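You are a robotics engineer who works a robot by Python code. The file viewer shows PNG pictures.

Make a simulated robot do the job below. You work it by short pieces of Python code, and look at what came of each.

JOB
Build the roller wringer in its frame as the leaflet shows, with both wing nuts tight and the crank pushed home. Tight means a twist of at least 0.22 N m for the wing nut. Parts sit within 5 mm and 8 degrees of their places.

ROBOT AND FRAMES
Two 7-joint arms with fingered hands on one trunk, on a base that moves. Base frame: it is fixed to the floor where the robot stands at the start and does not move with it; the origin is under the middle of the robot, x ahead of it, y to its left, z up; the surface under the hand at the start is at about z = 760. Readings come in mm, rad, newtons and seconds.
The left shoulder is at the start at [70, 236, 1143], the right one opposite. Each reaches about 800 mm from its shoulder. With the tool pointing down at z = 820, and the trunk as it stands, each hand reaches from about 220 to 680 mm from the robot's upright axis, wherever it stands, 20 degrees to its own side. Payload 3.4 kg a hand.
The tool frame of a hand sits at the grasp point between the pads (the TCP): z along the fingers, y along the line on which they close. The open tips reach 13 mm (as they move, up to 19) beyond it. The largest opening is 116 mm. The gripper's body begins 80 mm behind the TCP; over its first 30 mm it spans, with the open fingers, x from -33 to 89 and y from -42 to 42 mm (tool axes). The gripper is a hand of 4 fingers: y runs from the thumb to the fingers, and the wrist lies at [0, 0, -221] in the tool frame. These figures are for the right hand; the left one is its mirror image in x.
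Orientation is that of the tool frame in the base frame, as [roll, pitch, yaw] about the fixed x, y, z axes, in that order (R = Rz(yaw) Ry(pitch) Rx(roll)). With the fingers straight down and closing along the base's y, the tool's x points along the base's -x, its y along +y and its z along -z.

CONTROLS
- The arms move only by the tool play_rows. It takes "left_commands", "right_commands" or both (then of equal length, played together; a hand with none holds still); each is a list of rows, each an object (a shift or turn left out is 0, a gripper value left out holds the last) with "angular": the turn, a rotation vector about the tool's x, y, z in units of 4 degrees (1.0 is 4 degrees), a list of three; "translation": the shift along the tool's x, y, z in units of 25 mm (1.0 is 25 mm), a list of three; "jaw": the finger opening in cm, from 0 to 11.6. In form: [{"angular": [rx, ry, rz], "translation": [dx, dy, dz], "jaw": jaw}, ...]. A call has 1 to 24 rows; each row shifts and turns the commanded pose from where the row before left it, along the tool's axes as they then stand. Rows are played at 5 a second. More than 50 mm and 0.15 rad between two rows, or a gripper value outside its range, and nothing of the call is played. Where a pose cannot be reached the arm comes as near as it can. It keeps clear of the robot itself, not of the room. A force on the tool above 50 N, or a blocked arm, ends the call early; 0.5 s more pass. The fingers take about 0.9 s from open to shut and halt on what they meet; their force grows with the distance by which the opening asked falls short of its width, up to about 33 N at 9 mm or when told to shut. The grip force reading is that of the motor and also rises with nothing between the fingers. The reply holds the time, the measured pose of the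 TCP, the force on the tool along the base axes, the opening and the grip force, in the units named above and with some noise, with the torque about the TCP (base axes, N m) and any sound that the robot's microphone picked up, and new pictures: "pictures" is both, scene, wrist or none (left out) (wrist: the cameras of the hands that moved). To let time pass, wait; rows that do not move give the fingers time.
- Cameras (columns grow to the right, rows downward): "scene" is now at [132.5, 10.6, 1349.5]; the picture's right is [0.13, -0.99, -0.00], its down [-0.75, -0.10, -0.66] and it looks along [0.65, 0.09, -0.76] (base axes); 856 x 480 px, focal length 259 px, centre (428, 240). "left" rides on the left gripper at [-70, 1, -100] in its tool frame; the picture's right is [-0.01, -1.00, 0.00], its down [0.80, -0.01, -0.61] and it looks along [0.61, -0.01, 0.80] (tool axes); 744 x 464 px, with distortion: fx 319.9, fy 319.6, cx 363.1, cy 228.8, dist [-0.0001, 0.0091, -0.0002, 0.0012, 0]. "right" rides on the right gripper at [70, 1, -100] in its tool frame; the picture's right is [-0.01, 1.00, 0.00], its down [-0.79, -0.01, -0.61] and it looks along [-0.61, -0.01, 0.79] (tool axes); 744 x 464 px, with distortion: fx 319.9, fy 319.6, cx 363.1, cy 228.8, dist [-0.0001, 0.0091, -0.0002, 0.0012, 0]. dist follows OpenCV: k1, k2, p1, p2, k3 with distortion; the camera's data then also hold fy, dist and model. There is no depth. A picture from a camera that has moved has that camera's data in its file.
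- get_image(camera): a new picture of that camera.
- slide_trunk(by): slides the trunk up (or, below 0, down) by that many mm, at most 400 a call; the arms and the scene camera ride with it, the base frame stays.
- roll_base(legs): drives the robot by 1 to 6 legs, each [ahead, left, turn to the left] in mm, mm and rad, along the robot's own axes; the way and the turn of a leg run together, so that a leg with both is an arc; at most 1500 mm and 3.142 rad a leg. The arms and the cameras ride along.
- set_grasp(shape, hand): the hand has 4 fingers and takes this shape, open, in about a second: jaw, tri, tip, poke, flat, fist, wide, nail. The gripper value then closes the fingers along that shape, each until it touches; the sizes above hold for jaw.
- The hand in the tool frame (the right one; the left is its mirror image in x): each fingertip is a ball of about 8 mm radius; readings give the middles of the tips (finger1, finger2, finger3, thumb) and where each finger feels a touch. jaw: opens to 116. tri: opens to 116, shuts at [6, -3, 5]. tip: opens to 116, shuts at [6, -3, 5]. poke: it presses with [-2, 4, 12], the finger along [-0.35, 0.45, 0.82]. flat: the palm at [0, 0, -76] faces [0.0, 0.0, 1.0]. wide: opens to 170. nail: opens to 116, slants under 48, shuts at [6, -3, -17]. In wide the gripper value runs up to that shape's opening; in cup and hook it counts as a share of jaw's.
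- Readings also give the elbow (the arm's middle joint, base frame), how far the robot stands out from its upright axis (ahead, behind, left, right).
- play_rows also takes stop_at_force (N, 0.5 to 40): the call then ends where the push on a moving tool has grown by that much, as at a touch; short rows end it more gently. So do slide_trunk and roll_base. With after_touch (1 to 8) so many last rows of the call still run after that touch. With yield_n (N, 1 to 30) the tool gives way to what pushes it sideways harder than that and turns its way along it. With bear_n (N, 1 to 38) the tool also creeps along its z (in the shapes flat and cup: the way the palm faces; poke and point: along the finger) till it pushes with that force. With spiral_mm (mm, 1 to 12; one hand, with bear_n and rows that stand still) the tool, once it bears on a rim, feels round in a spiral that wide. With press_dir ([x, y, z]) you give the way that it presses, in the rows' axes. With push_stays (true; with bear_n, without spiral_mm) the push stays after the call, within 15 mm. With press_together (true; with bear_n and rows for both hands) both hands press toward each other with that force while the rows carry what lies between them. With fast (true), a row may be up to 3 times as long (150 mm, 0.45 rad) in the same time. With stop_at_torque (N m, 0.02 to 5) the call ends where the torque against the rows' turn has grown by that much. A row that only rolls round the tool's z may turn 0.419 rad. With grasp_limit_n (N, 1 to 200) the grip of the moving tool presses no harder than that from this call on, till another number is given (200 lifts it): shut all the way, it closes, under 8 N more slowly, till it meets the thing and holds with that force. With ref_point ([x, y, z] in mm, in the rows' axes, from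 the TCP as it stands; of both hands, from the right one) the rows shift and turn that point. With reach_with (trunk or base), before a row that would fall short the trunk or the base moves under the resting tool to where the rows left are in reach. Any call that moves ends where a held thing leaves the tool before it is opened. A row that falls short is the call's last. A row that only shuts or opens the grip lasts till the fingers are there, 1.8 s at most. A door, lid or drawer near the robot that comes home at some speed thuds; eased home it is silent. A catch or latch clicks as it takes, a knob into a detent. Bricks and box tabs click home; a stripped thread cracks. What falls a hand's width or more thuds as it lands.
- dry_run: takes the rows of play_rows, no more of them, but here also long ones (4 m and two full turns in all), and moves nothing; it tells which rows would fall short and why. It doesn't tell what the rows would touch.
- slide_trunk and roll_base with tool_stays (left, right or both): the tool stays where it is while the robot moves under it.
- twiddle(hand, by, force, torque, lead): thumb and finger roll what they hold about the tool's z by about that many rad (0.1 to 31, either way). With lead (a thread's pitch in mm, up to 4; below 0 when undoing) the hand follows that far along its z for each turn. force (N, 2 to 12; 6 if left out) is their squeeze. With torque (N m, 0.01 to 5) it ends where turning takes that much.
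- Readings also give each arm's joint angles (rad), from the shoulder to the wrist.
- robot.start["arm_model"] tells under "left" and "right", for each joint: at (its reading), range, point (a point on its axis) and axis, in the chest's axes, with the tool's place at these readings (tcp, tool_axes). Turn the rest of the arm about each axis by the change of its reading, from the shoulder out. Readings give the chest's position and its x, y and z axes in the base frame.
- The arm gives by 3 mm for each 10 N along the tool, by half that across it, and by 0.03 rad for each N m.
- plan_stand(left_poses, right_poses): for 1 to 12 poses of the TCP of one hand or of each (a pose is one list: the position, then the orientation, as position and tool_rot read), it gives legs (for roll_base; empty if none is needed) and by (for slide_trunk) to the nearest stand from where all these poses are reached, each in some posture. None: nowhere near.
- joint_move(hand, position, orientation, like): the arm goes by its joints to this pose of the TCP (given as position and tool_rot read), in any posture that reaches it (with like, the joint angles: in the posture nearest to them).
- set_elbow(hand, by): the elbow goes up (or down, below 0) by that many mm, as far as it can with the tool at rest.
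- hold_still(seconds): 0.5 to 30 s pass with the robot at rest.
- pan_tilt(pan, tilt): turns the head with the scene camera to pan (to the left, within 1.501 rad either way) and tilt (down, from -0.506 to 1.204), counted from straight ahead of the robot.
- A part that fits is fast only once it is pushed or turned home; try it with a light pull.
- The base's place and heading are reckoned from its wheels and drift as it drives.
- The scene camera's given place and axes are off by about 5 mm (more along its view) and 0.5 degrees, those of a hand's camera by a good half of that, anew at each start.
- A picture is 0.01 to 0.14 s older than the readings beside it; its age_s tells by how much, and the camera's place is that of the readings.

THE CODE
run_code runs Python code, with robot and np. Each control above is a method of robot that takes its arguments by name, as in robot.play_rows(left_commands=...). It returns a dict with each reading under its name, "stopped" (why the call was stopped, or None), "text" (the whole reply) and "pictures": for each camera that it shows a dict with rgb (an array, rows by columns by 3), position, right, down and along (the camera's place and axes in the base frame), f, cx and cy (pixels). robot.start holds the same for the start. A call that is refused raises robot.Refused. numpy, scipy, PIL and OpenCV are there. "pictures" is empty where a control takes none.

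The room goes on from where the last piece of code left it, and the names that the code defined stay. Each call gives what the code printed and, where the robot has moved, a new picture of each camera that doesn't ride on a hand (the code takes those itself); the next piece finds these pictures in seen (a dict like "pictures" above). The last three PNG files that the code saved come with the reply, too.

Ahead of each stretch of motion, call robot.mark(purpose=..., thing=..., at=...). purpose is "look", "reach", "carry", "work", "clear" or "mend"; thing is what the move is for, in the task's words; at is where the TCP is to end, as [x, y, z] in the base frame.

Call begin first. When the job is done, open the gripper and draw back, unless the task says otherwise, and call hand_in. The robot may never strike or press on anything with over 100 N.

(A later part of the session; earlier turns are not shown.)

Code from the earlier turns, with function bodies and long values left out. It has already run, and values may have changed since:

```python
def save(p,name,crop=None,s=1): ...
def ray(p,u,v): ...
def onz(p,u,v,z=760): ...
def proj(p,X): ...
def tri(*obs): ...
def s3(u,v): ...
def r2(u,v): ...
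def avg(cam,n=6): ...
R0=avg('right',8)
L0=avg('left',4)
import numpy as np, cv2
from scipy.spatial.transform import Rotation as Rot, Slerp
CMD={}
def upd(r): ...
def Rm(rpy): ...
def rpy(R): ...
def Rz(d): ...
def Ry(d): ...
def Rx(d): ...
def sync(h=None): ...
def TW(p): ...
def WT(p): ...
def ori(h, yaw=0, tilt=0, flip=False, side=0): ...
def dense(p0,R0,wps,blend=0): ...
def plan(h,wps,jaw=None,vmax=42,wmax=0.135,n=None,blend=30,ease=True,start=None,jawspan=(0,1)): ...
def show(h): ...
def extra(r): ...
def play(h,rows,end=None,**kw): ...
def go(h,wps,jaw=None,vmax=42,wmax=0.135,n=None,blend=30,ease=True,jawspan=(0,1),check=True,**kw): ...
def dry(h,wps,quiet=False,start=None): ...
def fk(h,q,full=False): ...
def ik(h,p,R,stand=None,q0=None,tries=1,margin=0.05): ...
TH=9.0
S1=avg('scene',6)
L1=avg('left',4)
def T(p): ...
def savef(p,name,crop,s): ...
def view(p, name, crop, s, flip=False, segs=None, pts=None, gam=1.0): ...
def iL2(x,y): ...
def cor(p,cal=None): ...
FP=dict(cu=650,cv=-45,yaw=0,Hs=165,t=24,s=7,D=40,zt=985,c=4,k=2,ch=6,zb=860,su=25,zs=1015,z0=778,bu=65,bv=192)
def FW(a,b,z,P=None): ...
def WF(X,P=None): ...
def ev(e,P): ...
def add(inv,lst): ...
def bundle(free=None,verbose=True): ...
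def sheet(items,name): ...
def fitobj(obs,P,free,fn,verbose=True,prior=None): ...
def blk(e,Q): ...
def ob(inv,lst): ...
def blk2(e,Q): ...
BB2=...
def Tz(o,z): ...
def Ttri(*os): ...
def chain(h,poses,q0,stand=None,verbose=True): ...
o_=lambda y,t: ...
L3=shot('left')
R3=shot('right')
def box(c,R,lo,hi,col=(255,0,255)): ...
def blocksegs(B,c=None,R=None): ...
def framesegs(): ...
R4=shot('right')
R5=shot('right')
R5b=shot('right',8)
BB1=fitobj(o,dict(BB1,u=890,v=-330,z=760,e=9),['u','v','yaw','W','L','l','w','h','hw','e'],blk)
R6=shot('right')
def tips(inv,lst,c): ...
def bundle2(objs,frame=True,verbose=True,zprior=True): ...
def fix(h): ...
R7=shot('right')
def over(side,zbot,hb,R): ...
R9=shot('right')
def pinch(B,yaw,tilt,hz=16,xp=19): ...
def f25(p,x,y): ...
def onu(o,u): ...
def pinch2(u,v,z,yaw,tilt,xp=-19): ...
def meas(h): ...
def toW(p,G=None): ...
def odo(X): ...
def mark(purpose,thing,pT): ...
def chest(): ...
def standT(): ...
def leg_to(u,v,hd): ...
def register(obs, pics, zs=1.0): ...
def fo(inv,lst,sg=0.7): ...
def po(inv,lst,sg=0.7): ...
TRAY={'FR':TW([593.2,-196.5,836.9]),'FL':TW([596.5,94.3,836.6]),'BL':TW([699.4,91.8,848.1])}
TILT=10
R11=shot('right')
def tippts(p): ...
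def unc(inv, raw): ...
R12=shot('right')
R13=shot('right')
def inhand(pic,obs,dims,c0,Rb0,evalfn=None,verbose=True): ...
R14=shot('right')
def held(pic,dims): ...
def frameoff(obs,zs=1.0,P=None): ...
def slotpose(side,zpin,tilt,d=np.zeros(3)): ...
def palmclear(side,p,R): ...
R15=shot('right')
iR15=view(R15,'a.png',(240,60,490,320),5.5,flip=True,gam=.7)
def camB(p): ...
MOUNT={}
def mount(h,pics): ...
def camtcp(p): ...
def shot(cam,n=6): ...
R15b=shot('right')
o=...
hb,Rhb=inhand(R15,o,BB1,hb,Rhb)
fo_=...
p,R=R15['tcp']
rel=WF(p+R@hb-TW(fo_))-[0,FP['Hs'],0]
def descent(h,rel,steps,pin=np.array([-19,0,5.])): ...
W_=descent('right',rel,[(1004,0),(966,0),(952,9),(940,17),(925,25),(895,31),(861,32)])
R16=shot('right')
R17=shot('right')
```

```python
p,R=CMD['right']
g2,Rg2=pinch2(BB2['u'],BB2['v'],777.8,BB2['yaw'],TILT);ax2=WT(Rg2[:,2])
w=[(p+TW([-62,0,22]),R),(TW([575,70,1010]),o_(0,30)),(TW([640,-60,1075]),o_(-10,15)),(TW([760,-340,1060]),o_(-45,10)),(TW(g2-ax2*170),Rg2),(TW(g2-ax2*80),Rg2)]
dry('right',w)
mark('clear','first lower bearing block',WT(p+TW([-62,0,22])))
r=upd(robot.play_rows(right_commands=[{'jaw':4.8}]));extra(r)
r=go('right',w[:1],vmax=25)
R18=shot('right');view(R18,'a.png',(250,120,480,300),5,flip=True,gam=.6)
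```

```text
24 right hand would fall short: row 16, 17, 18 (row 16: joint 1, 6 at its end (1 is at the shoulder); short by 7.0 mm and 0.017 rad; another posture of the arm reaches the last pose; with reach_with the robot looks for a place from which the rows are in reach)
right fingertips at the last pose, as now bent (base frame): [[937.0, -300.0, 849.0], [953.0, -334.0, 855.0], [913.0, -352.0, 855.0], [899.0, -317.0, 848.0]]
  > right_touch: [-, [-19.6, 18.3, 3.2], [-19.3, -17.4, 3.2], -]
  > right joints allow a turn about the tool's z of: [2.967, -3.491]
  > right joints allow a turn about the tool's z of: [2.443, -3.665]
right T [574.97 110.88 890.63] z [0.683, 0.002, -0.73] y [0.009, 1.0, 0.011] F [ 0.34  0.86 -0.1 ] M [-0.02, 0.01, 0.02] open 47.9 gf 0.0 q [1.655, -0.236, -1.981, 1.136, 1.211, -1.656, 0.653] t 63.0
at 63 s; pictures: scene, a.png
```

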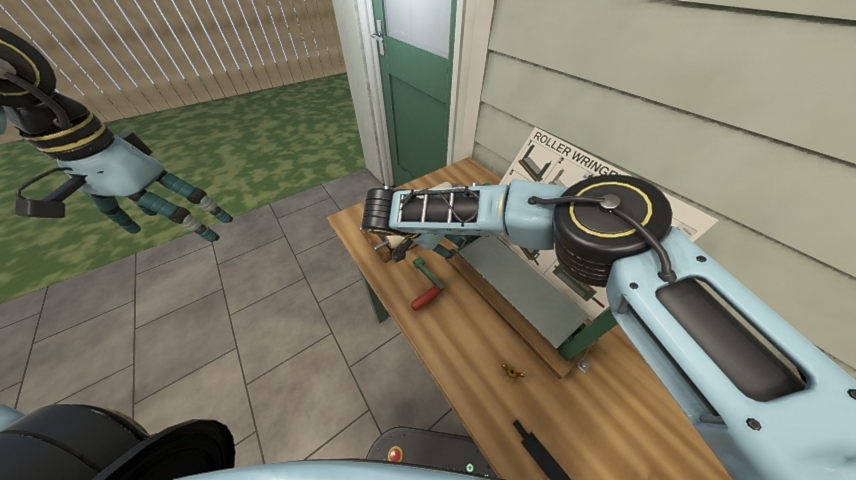

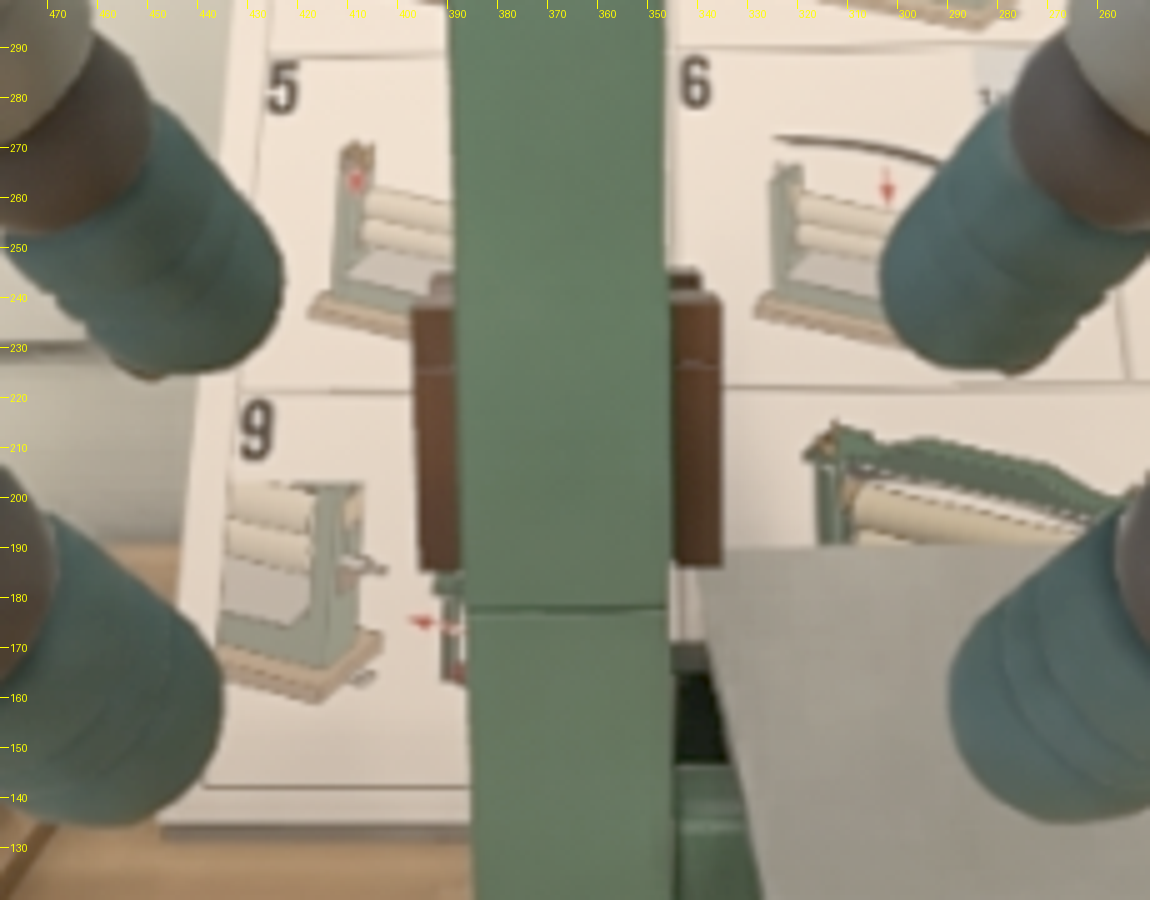

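```python
def ona(o,a):
    p,u,v=o;O,d=ray(cor(p),u,v);O1=WF(O);d=WF(O+d)-O1;return O1+d*(a-O1[0])/d[0]
print('block bottom',ona((R18,341,185.6),-17.6-3),'top',ona((R18,341,238.5),-17.6-3),'seam',ona((R18,350,177.7),-31.6-3))
for w in ([(TW([580,70,1000]),o_(0,30)),(TW([690,-60,1055]),o_(0,10)),(TW([770,-320,1055]),o_(-20,10)),(TW([840,-430,950]),o_(-55,10)),(TW(g2-ax2*80),Rg2)],
          [(TW([580,70,1000]),o_(0,30)),(TW([710,-60,1055]),o_(0,10)),(TW([790,-330,1050]),o_(0,10)),(TW([850,-440,940]),o_(-45,10)),(TW(g2-ax2*80),Rg2)]): dry('right',w)
```

```text
block bottom [-20.6  149.03 862.33] top [-20.6  148.86 892.73] seam [-34.6  154.84 862.47]
23 every row is in reach
right fingertips at the last pose, as now bent (base frame): [[947.0, -296.0, 849.0], [963.0, -330.0, 855.0], [904.0, -356.0, 855.0], [889.0, -322.0, 848.0]]
24 every row is in reach
right fingertips at the last pose, as now bent (base frame): [[947.0, -296.0, 849.0], [962.0, -330.0, 856.0], [904.0, -356.0, 855.0], [889.0, -322.0, 849.0]]
at 63 s; pictures: scene
```

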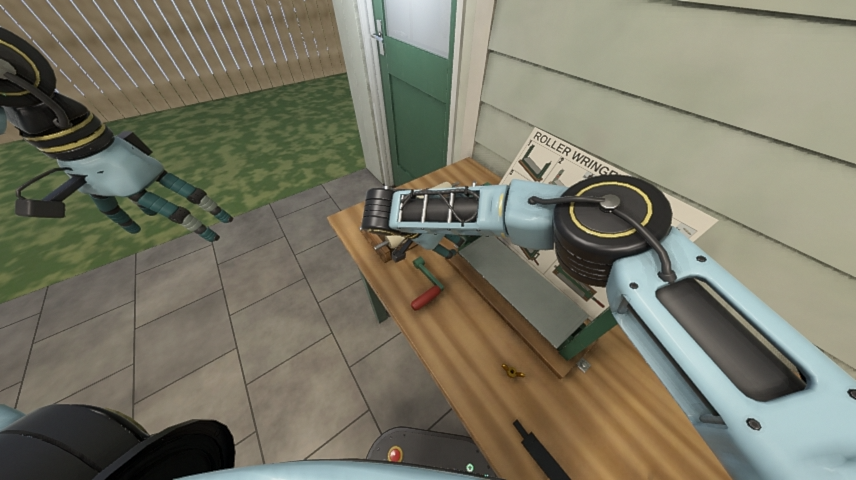

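```python
def handpts(h,op):
    s=1 if h=='right' else -1;P=[]
    yk=47+op*0.12
    for x in(-19,19):
        for y in(-1,1):
            a=np.array([x,y*(op/2+8),5.]);b=np.array([x,y*yk,-44.]);c=np.array([x,y*30,-85.])
            for t in np.linspace(0,1,6): P.append((*(a+(b-a)*t),8+5*t))
            for t in(.33,.66,1): P.append((*(b+(c-b)*t),13))
    for x in(-21,0,21):
        for y in(-30,0,30):
            for z in(-90,-110,-130): P.append((x,y,z,13))
    for x in(40,55,65,78):
        for z in(-92,-110): P.append((s*x,0,z,14))
    P+=[(s*45,0,-130,16),(0,0,-165,40),(0,0,-221,58)]
    return np.array(P,float)
OBST={}
def addbox(name,cT,yaw,lo,hi,R=None): OBST[name]=(TW(cT),Rz(TH+yaw)@(np.eye(3) if R is None else R),np.array(lo,float),np.array(hi,float))
cF=[FP['cu'],FP['cv'],0]
for sv,n in((1,'L'),(-1,'R')):
    addbox('post'+n,cF,FP['yaw'],(-32,sv*163.8-11,760),(32,sv*163.8+11,993))
    addbox('stud'+n,cF,FP['yaw'],(-sv*21-4,sv*163.8-4,993),(-sv*21+4,sv*163.8+4,1021))
addbox('tray',cF,FP['yaw'],(-62,-146,760),(45,146,846));addbox('fbase',cF,FP['yaw'],(-65,-188,760),(65,188,780))
addbox('leaflet',[756,-216.5,760],-3.1,(0,-3,0),(4,436,303),Ry(29.3))
addbox('wall',[1015,0,0],0,(0,-2000,0),(100,2000,2500));addbox('table',[387,-680,700],0,(0,0,0),(613,1180,60))
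addbox('bar',[705,-562,760],0,(-175,-36,0),(175,36,45));addbox('nut2',[838,-343,760],-15,(-24,-9,0),(24,9,27))
addbox('rack',[640,300,760],0,(-200,-80,0),(240,85,75))
def clear(h,wps,op=48,skip=(),blend=30,extra_pts=None,start=None):
    ps,qs=dense(*(start or CMD[h]),wps,blend);H=handpts(h,op)
    if extra_pts is not None: H=np.r_[H,extra_pts]
    M=qs.as_matrix()[::3];X=(ps[::3,None,:]+np.einsum('nij,kj->nki',M,H[:,:3]))
    out={}
    for n,(c,R,lo,hi) in OBST.items():
        if n in skip: continue
        Y=(X-c)@R;d=np.linalg.norm(np.maximum(np.maximum(lo-Y,Y-hi),0),axis=2)-H[:,3]
        if d.min()<45: out[n]=round(float(d.min()),1)
    print('clear',out);return out
w=[(TW([580,70,1000]),o_(0,30)),(TW([690,-60,1055]),o_(0,10)),(TW([770,-320,1055]),o_(-20,10)),(TW([840,-430,950]),o_(-55,10)),(TW(g2-ax2*80),Rg2)]
c=clear('right',w,blend=50)
if min(c.values(),default=99)>8:
    mark('reach','second lower bearing block',g2)
    r=go('right',w,blend=50)
    r=upd(robot.roll_base(legs=[leg_to(225,-345,45)],tool_stays='right'));extra(r);print(r['stopped'],standT());sync();show('right')
    R19=shot('right');S5=shot('scene')
    iR19=unc(view(cor(R19),'r.png',(250,110,480,300),6,flip=True,gam=.7,segs=blocksegs(BB2)),R19)
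    iS5=sheet([(S5,(430,165,500,265),9,dict(gam=.7)),(S5,(520,250,640,370),7.5,dict(gam=.7))],'a.png')
```

```text
clear {'postL': 11.1, 'studL': 19.3, 'studR': 28.0, 'tray': 32.6}
  > right joints allow a turn about the tool's z of: [2.443, -3.491]
right T [ 866.63 -453.07  856.73] z [0.052, -0.171, -0.984] y [0.96, 0.28, 0.002] F [-0.14  1.03  0.1 ] M [-0.02, 0.01, -0.02] open 48.2 gf 0.0 q [1.705, 1.747, -1.885, 1.705, 1.363, -1.478, 0.517] t 68.7
None (array([ 225.82, -344.77, 1142.33]), np.float64(45.06185432552159))
right T [ 866.9  -453.31  856.23] z [0.046, -0.17, -0.984] y [0.961, 0.277, -0.003] F [ 0.42 -0.57  0.4 ] M [0.0, 0.02, 0.0] open 48.2 gf 0.0 q [1.677, 1.576, -1.878, 1.714, 1.4, -1.48, 0.668] t 70.7
at 71 s; pictures: scene, r.png, a.png
```

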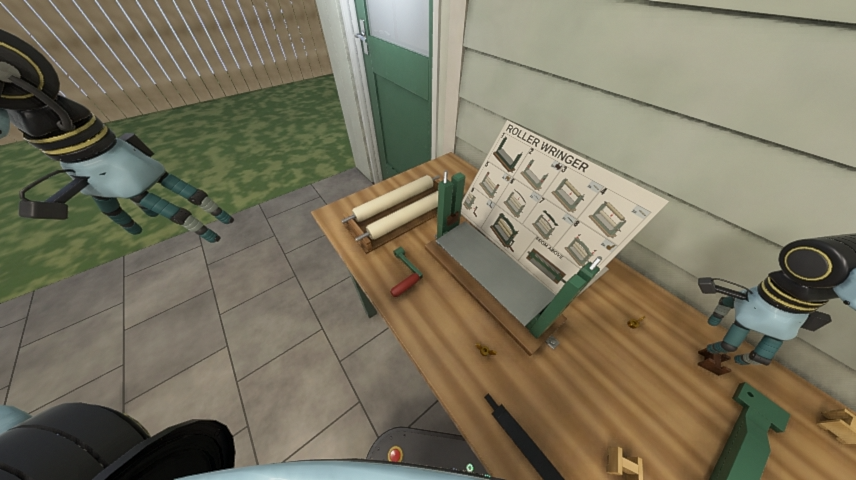

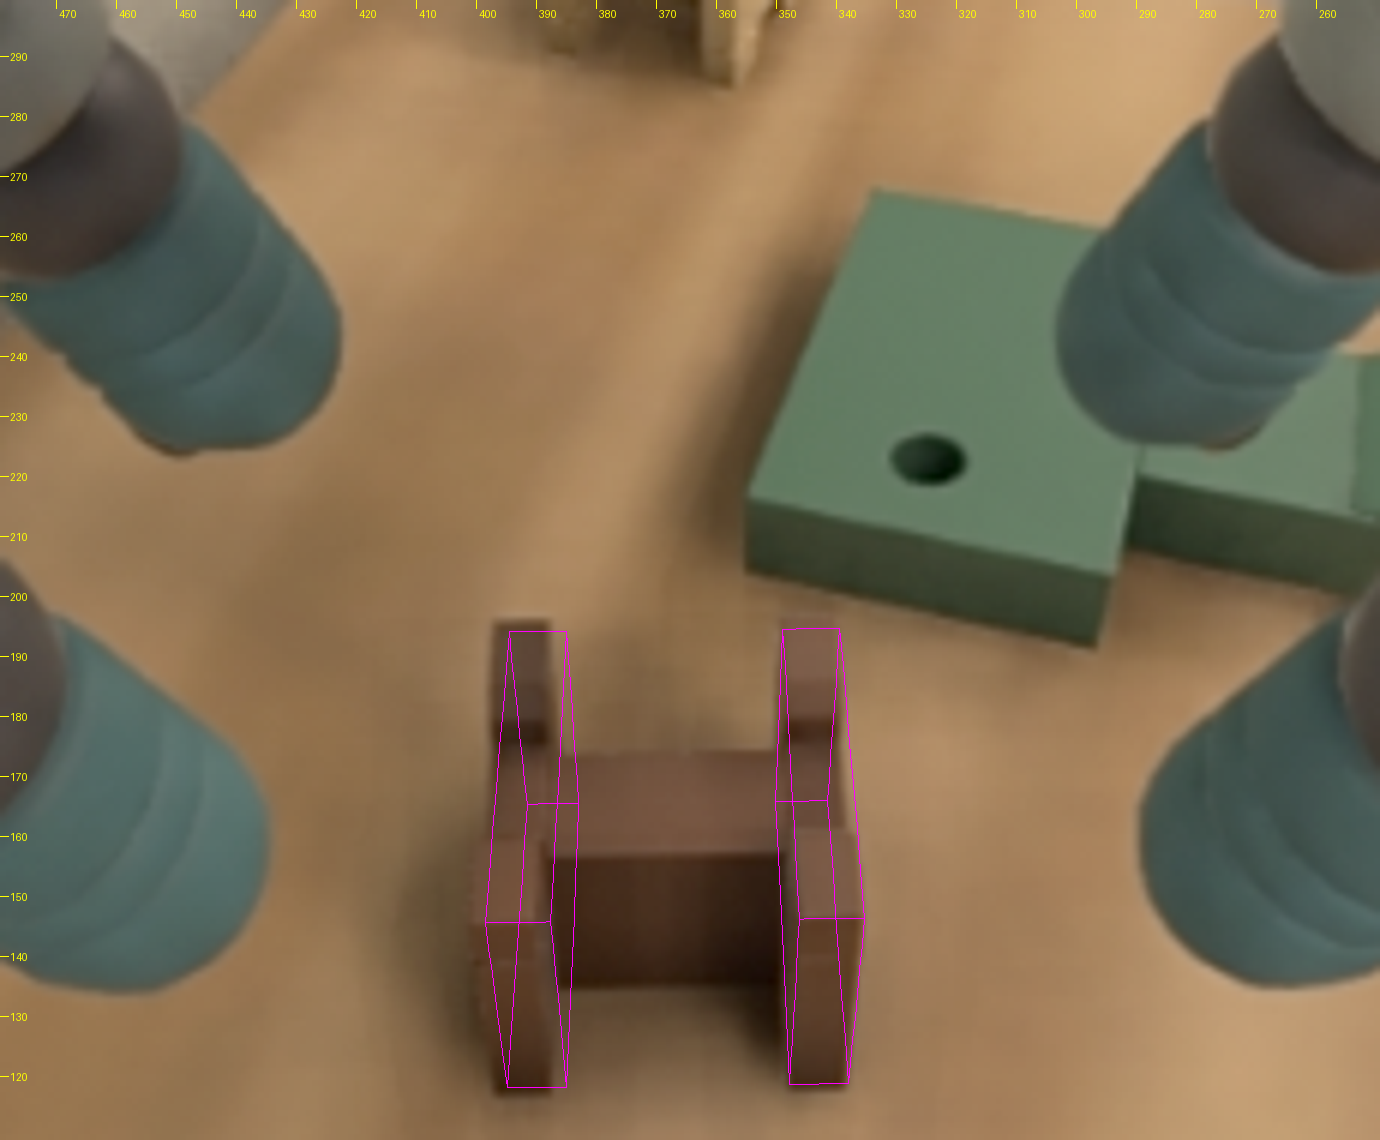

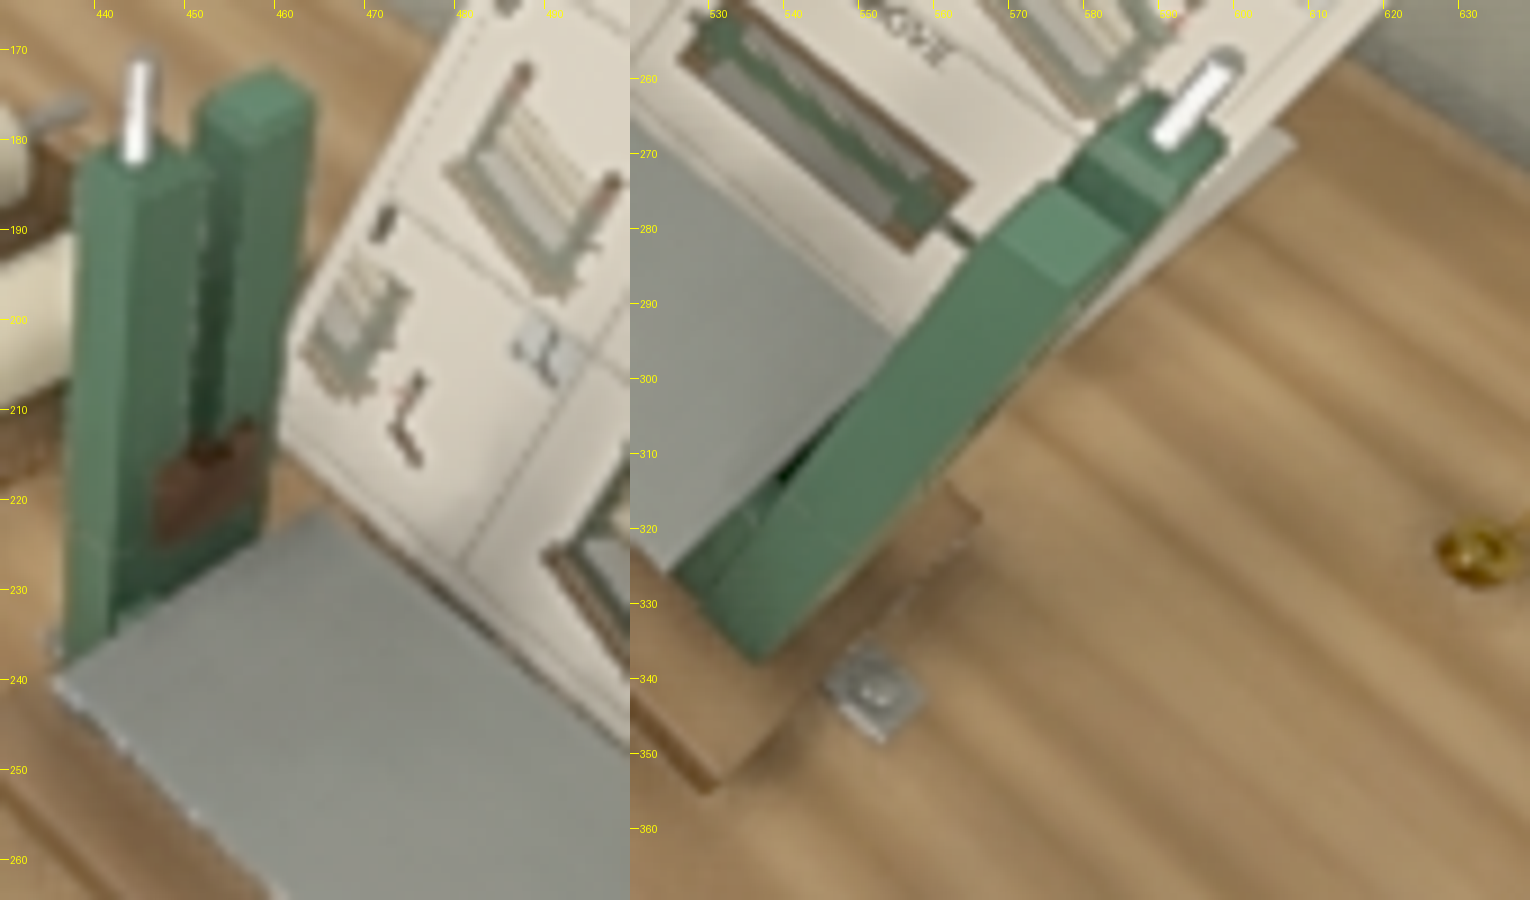

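```python
ob_=fo(iS5,[(143,57,'-su,Hs,zs'),(1227,62,'su,-Hs,zs'),(997,236,'-D,Ri-k,zt'),(1068,285,'-D,Ro+k,zt'),(1053,184,'-s-c,Ri-k,zt'),(1128,237,'-s-c,Ro+k,zt'),(1152,88,'D,Ri-k,zt'),(1228,140,'D,Ro+k,zt'),(758,663,'-D,Ro,z0'),(718,785,'-bu,-bv,z0'),(707,797,'-bu,-bv,760'),(270,65,'D,Lo-k,zt'),(982,517,'bu,-bv,z0')])
ob_+=po(iS5,[(50,683,TRAY['FL']),(318,510,TRAY['BL']),(667,572,TRAY['FR'])])
register(ob_,[S5,R19]);R19['tcp']=camtcp(R19)
BB2.update({k:BB1[k] for k in('W','L','l','w','h')},z=761.5)
o=ob(iR19,[(494,1096,'-W,L,0'),(552,1095,'-W,l,0'),(789,1091,'-W,-l,0'),(846,1090,'-W,-L,0'),(493,620,'W,L,h'),(550,620,'W,l,h'),(781,619,'W,-l,h'),(838,619,'W,-L,h'),(864,916,'-W,-L,h'),(472,920,'-W,L,h')])
fitobj(o,BB2,['u','v','yaw'],blk)
def resync(h,pic): CMD[h]=pic['tcp']
resync('right',R19)
g2,Rg2=pinch2(BB2['u'],BB2['v'],777.8,BB2['yaw'],TILT);ax2=WT(Rg2[:,2])
r=go('right',[(TW(g2-ax2*40),Rg2),(TW(g2),Rg2)],vmax=20,blend=15)
R20=shot('right');print(WT(R20['tcp'][0])-g2)
iR20=unc(view(cor(R20),'r.png',(220,100,510,320),5,flip=True,segs=blocksegs(BB2),gam=.7),R20)
```

```text
G [-0.03  4.04  0.47  0.63] res [[-0.1, 0.7], [0.3, -0.2], [-0.3, -0.3], [0.2, 0.7], [-0.4, -0.2], [-0.4, 0.1], [0.5, -0.2], [0.3, -0.4], [-0.3, 1.0], [0.4, -0.6], [-0.9, 0.7], [-0.0, 0.0], [0.7, -0.7], [-0.0, -0.2], [0.0, -0.8], [-0.1, 0.4]]
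stand (array([ 224.77, -340.51, 1142.27]), np.float64(44.548690437874285))
{'u': 875.92, 'v': -483.76, 'z': 761.5, 'yaw': -74.27, 'W': 17.6, 'L': 17.4, 'l': 11.6, 'w': 6.3, 'h': 30.6, 'hw': 22.81} rms 0.38 max 0.69
  > right_touch: [[21.9, 34.3, 13.2], -, -, -]
  > right joints allow a turn about the tool's z of: [2.269, -3.665]
right T [ 871.86 -464.2   777.97] z [0.045, -0.17, -0.984] y [0.963, 0.268, -0.003] F [-0.75 -0.29  0.6 ] M [0.01, -0.03, 0.03] open 48.2 gf 0.0 q [1.515, 1.491, -1.962, 1.588, 1.403, -1.229, 0.667] t 72.2
[-0.15  0.07  0.77]
at 72 s; pictures: scene, r.png
```

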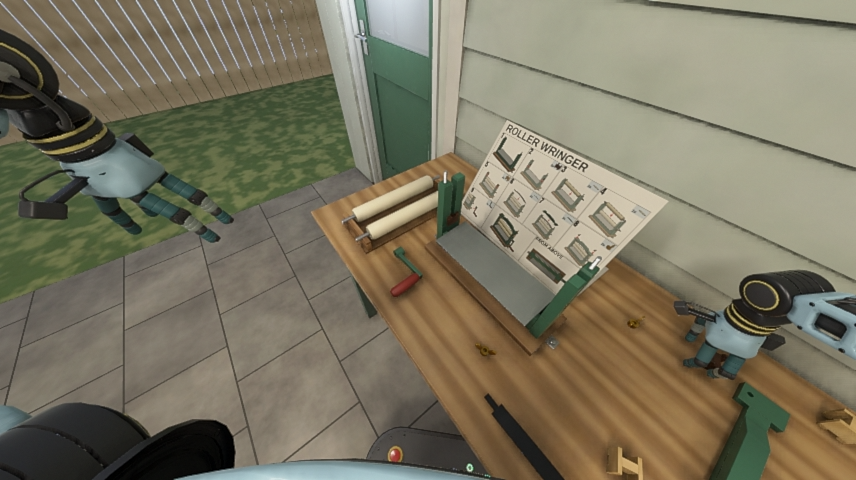

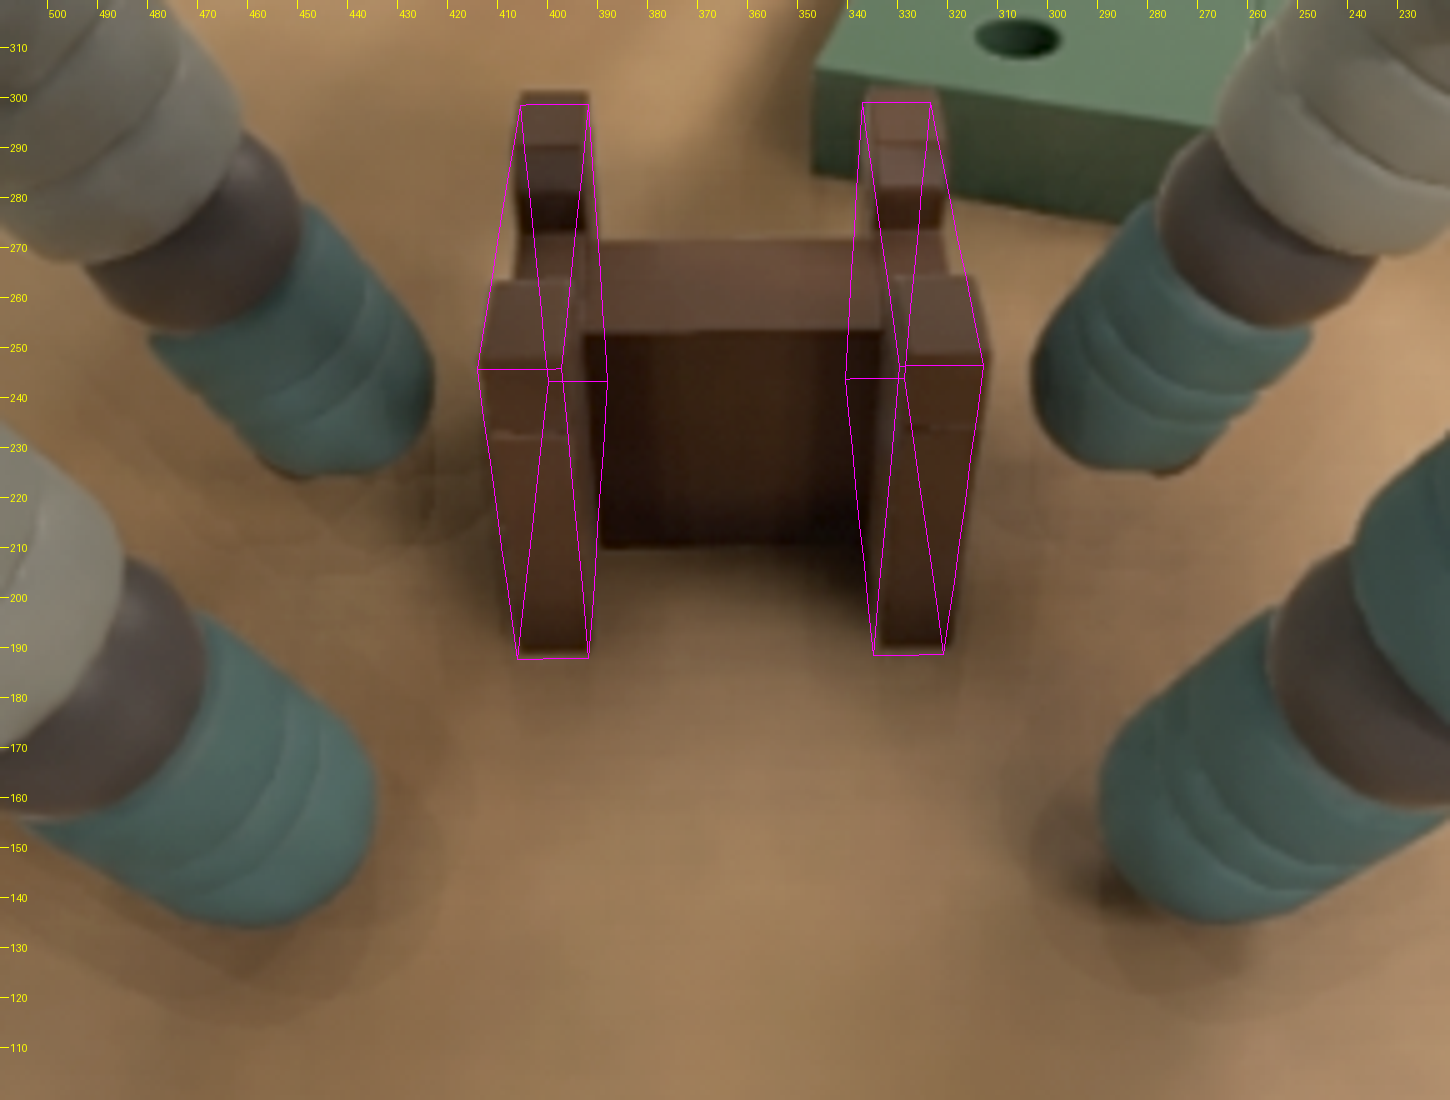

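```python
p,R=CMD['right']
r=play('right',[{'translation':[0,0,-0.03],'jaw':2.7},{},{},{}],(p-R[:,2]*.75,R),grasp_limit_n=20)
hb=np.array([-17.3,0,19.8]);Rhb=o_(0,TILT).T@Rz(TH)
Rs=Rz(TH+FP['yaw'])@Rhb.T;p,R=CMD['right'];tg=over(-1,1032,hb,Rs)
w=[(p+[0,0,60],R),(TW([780,-380,980]),o_(-35,10)),(tg+TW([15,-55,6]),Rs),(tg,Rs),(over(-1,1013,hb,Rs),Rs)]
dry('right',w+[slotpose(-1,z,t) for z,t in((965,0),(935,8),(915,18),(890,28),(864,31))])
print([palmclear(-1,*slotpose(-1,z,t)) for z,t in((965,0),(935,8),(915,18),(902,23),(890,28),(864,31))])
c=clear('right',w,op=27,blend=22)
if 'right_touch' in r['text']:
    mark('carry','second lower bearing block to the right slot',WT(slotpose(-1,864,31)[0]))
    r=go('right',w,blend=22,vmax=32)
    R21=shot('right')
    iR21=view(R21,'a.png',(240,60,490,320),5.5,flip=True,gam=.7)
```

```text
> right_touch: [-, [-18.9, 18.4, 6.2], [-18.7, -18.7, 5.4], -]
  > right joints allow a turn about the tool's z of: [2.269, -3.665]
right T [ 870.65 -465.54  779.97] z [0.046, -0.17, -0.984] y [0.963, 0.269, -0.002] F [-0.16 -0.99  1.1 ] M [-0.0, -0.02, 0.01] open 26.6 gf 0.0 q [1.515, 1.492, -1.96, 1.59, 1.401, -1.23, 0.667] t 73.8
20 every row is in reach
right fingertips at the last pose, as now bent (base frame): [[650.0, -103.0, 853.0], [678.0, -96.0, 877.0], [684.0, -144.0, 878.0], [656.0, -145.0, 853.0]]
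[46.2, 31.4, 11.7, 2.2, 8.9, 12.5]
clear {'postR': 24.5, 'studR': 18.5, 'table': 3.0, 'bar': 25.6}
  > right_touch: [-, [-19.3, 18.5, 4.5], [-18.4, -16.5, 5.1], -]
  > right joints allow a turn about the tool's z of: [2.618, -3.491]
right T [ 633.03 -215.39 1028.07] z [0.169, -0.003, -0.986] y [0.006, 1.0, -0.002] F [-0.99  0.76 -0.3 ] M [-0.01, 0.02, -0.01] open 27.0 gf 0.0 q [1.927, 0.986, -1.562, 2.224, 1.758, -1.768, 0.447] t 78.9
at 79 s; pictures: scene, a.png
```

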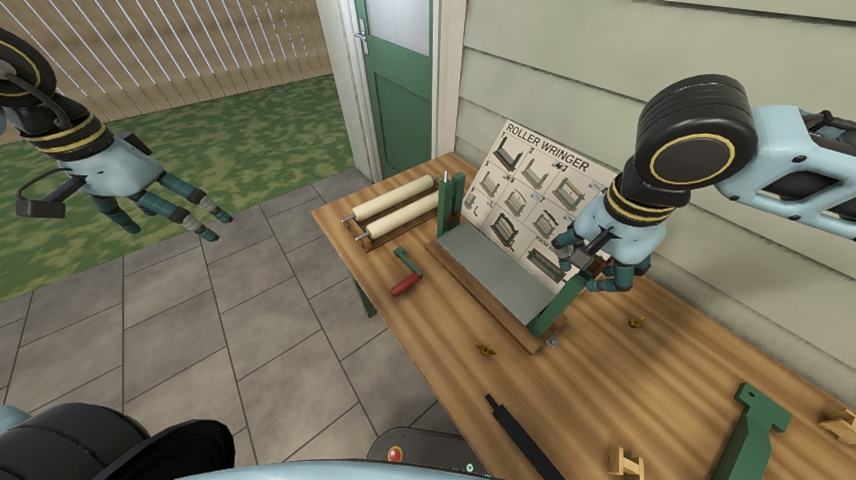

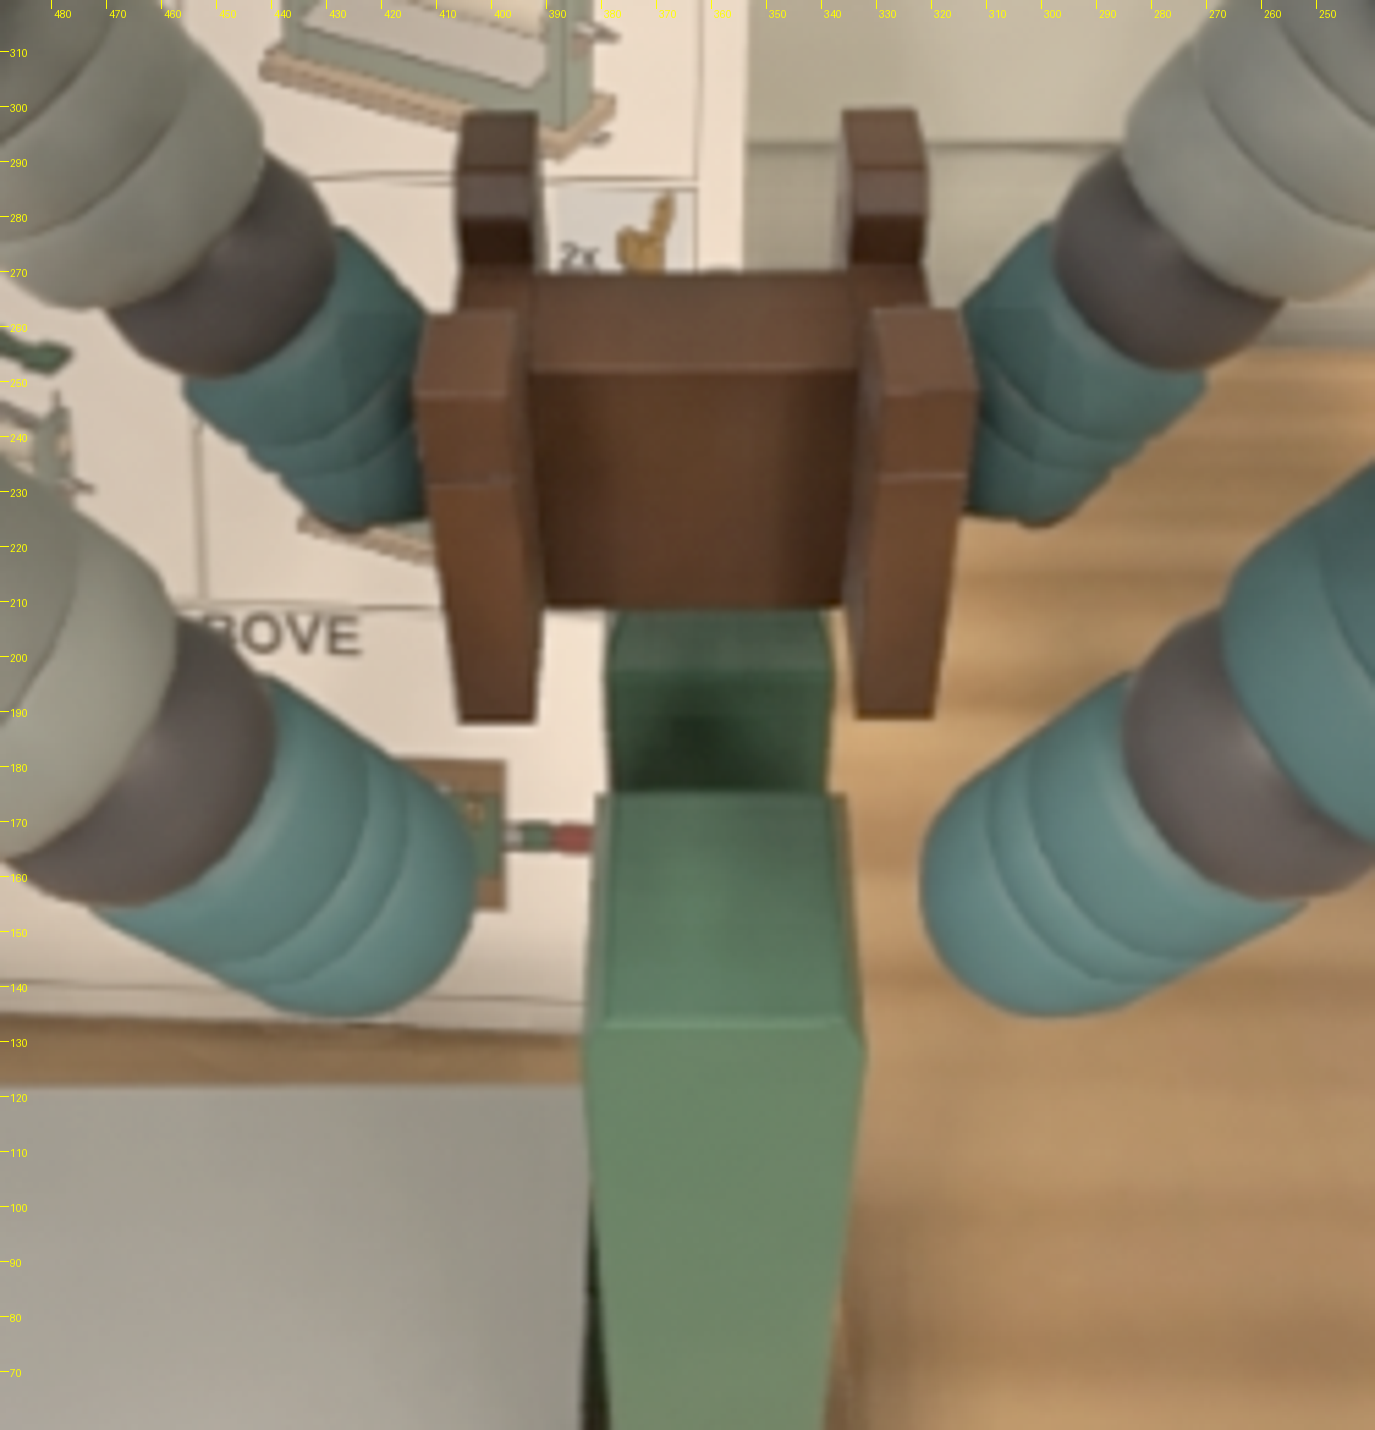

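```python
o=ob(iR21,[(459,724,'-W,L,0'),(536,723,'-W,l,0'),(855,719,'-W,-l,0'),(934,718,'-W,-L,0'),(414,395,'-W,L,h'),(977,392,'-W,-L,h'),(463,113,'W,L,h'),(537,112,'W,l,h'),(843,110,'W,-l,h'),(915,109,'W,-L,h'),(545,609,'-w,l,0'),(843,608,'-w,-l,0')])
hb,Rhb=inhand(R21,o,BB1,hb,Rhb)
fo_=frameoff(ob(iR21,[(607,1027,'-D,Ri-k,zt'),(842,1022,'-D,Ro+k,zt'),(583,1055,'-D,Ri,zc'),(867,1052,'-D,Ro,zc'),(596,797,'-s,Ri,zc'),(846,795,'-s,Ro,zc'),(606,672,'s,Ri,zc'),(833,670,'s,Ro,zc')]))
p,R=R21['tcp'];rel=WF(p+R@hb-TW(fo_))-[0,-FP['Hs'],0];print('block rel. slot',rel,'block rot',np.degrees(Rot.from_matrix(Rz(-TH-FP['yaw'])@R@Rhb).as_rotvec()),'cmd-meas',WT(CMD['right'][0]-p))
if np.abs(rel[:2]).max()<5:
    W_=descent('right',rel,[(1002,0),(962,0),(940,10),(918,22),(895,30),(861.5,32)])
    r=go('right',W_,vmax=6,wmax=0.07,blend=6,stop_at_force=5)
    R22=shot('right');view(R22,'a.png',(200,60,530,360),3,flip=True,gam=.7)
    print(WF(R22['tcp'][0]+R22['tcp'][1]@np.array([-19,0,5.])))
```

```text
in hand [-15.54   0.08  19.96   0.11   1.     0.16] rms 0.23677030403251056
frame seen off by [-2.   -2.84  2.44] rms 0.5042497034628044
block rel. slot [   0.17    2.2  1010.35] block rot [0.13 1.19 0.32] cmd-meas [ 0.06  0.8  -0.32]
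  > right_touch: [-, [-18.8, 18.2, 4.7], [-18.9, -18.3, 4.9], -]
  > right joints allow a turn about the tool's z of: [2.094, -4.189]
  > right_touch: [-, [-19.4, 18.0, 5.6], [-19.0, -18.4, 4.9], -]
  > right joints allow a turn about the tool's z of: [2.094, -4.363]
right T [ 635.33 -218.97  869.67] z [0.669, -0.008, -0.743] y [0.012, 1.0, -0.0] F [0.26 0.97 1.  ] M [0.03, -0.01, 0.03] open 27.2 gf 0.1 q [1.716, 0.607, -2.114, 2.382, 0.934, -1.806, 1.047] t 86.7
[  -1.32 -166.69  878.89]
at 87 s; pictures: scene, a.png
```

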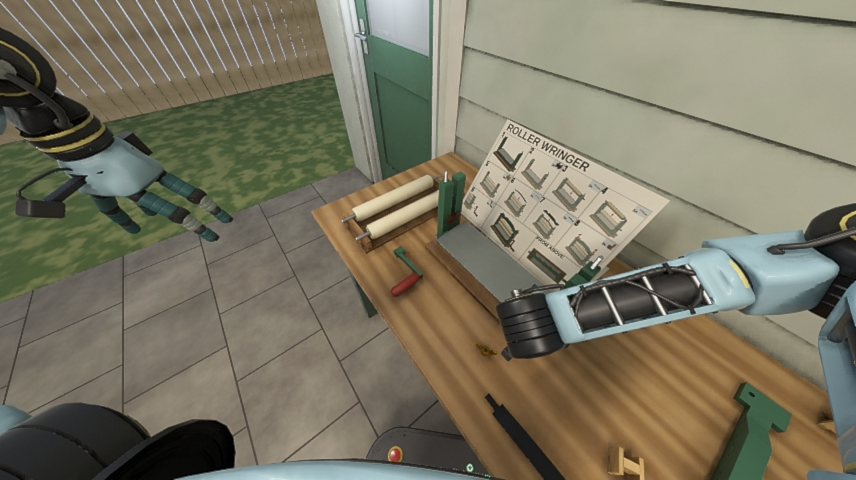

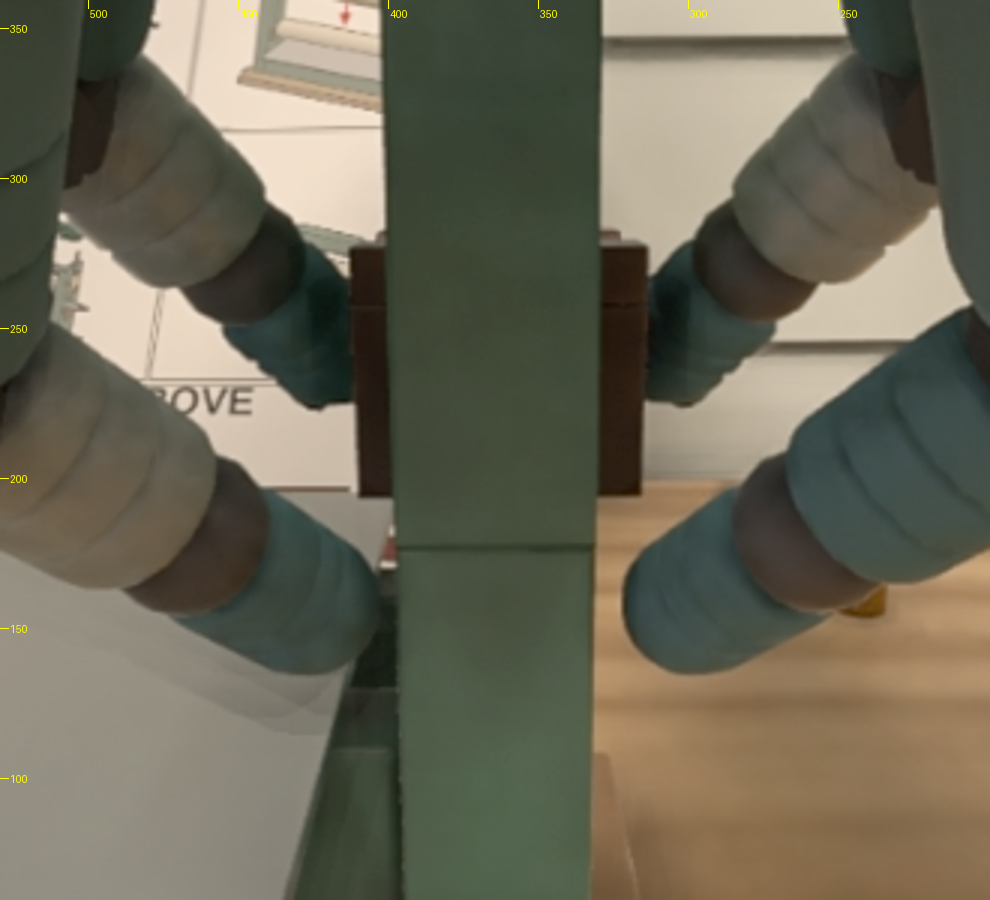

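```python
print('block bottom',ona((R22,322,194.5),-17.6-2),'seam',ona((R22,350,176.7),-31.6-2))
iL3=sheet([(L3,(300,185,430,265),8,dict(flip=True,gam=.9)),(L1,(130,110,255,175),7,dict(gam=.9))],'a.png')
iS1r=sheet([(S1,(190,210,335,370),7,dict(gam=.9)),(L0,(150,0,290,80),6,{})],'b.png')
```

```text
block bottom [ -19.6  -181.65  862.02] seam [ -33.6  -170.64  860.3 ]
at 87 s; pictures: a.png, b.png
```

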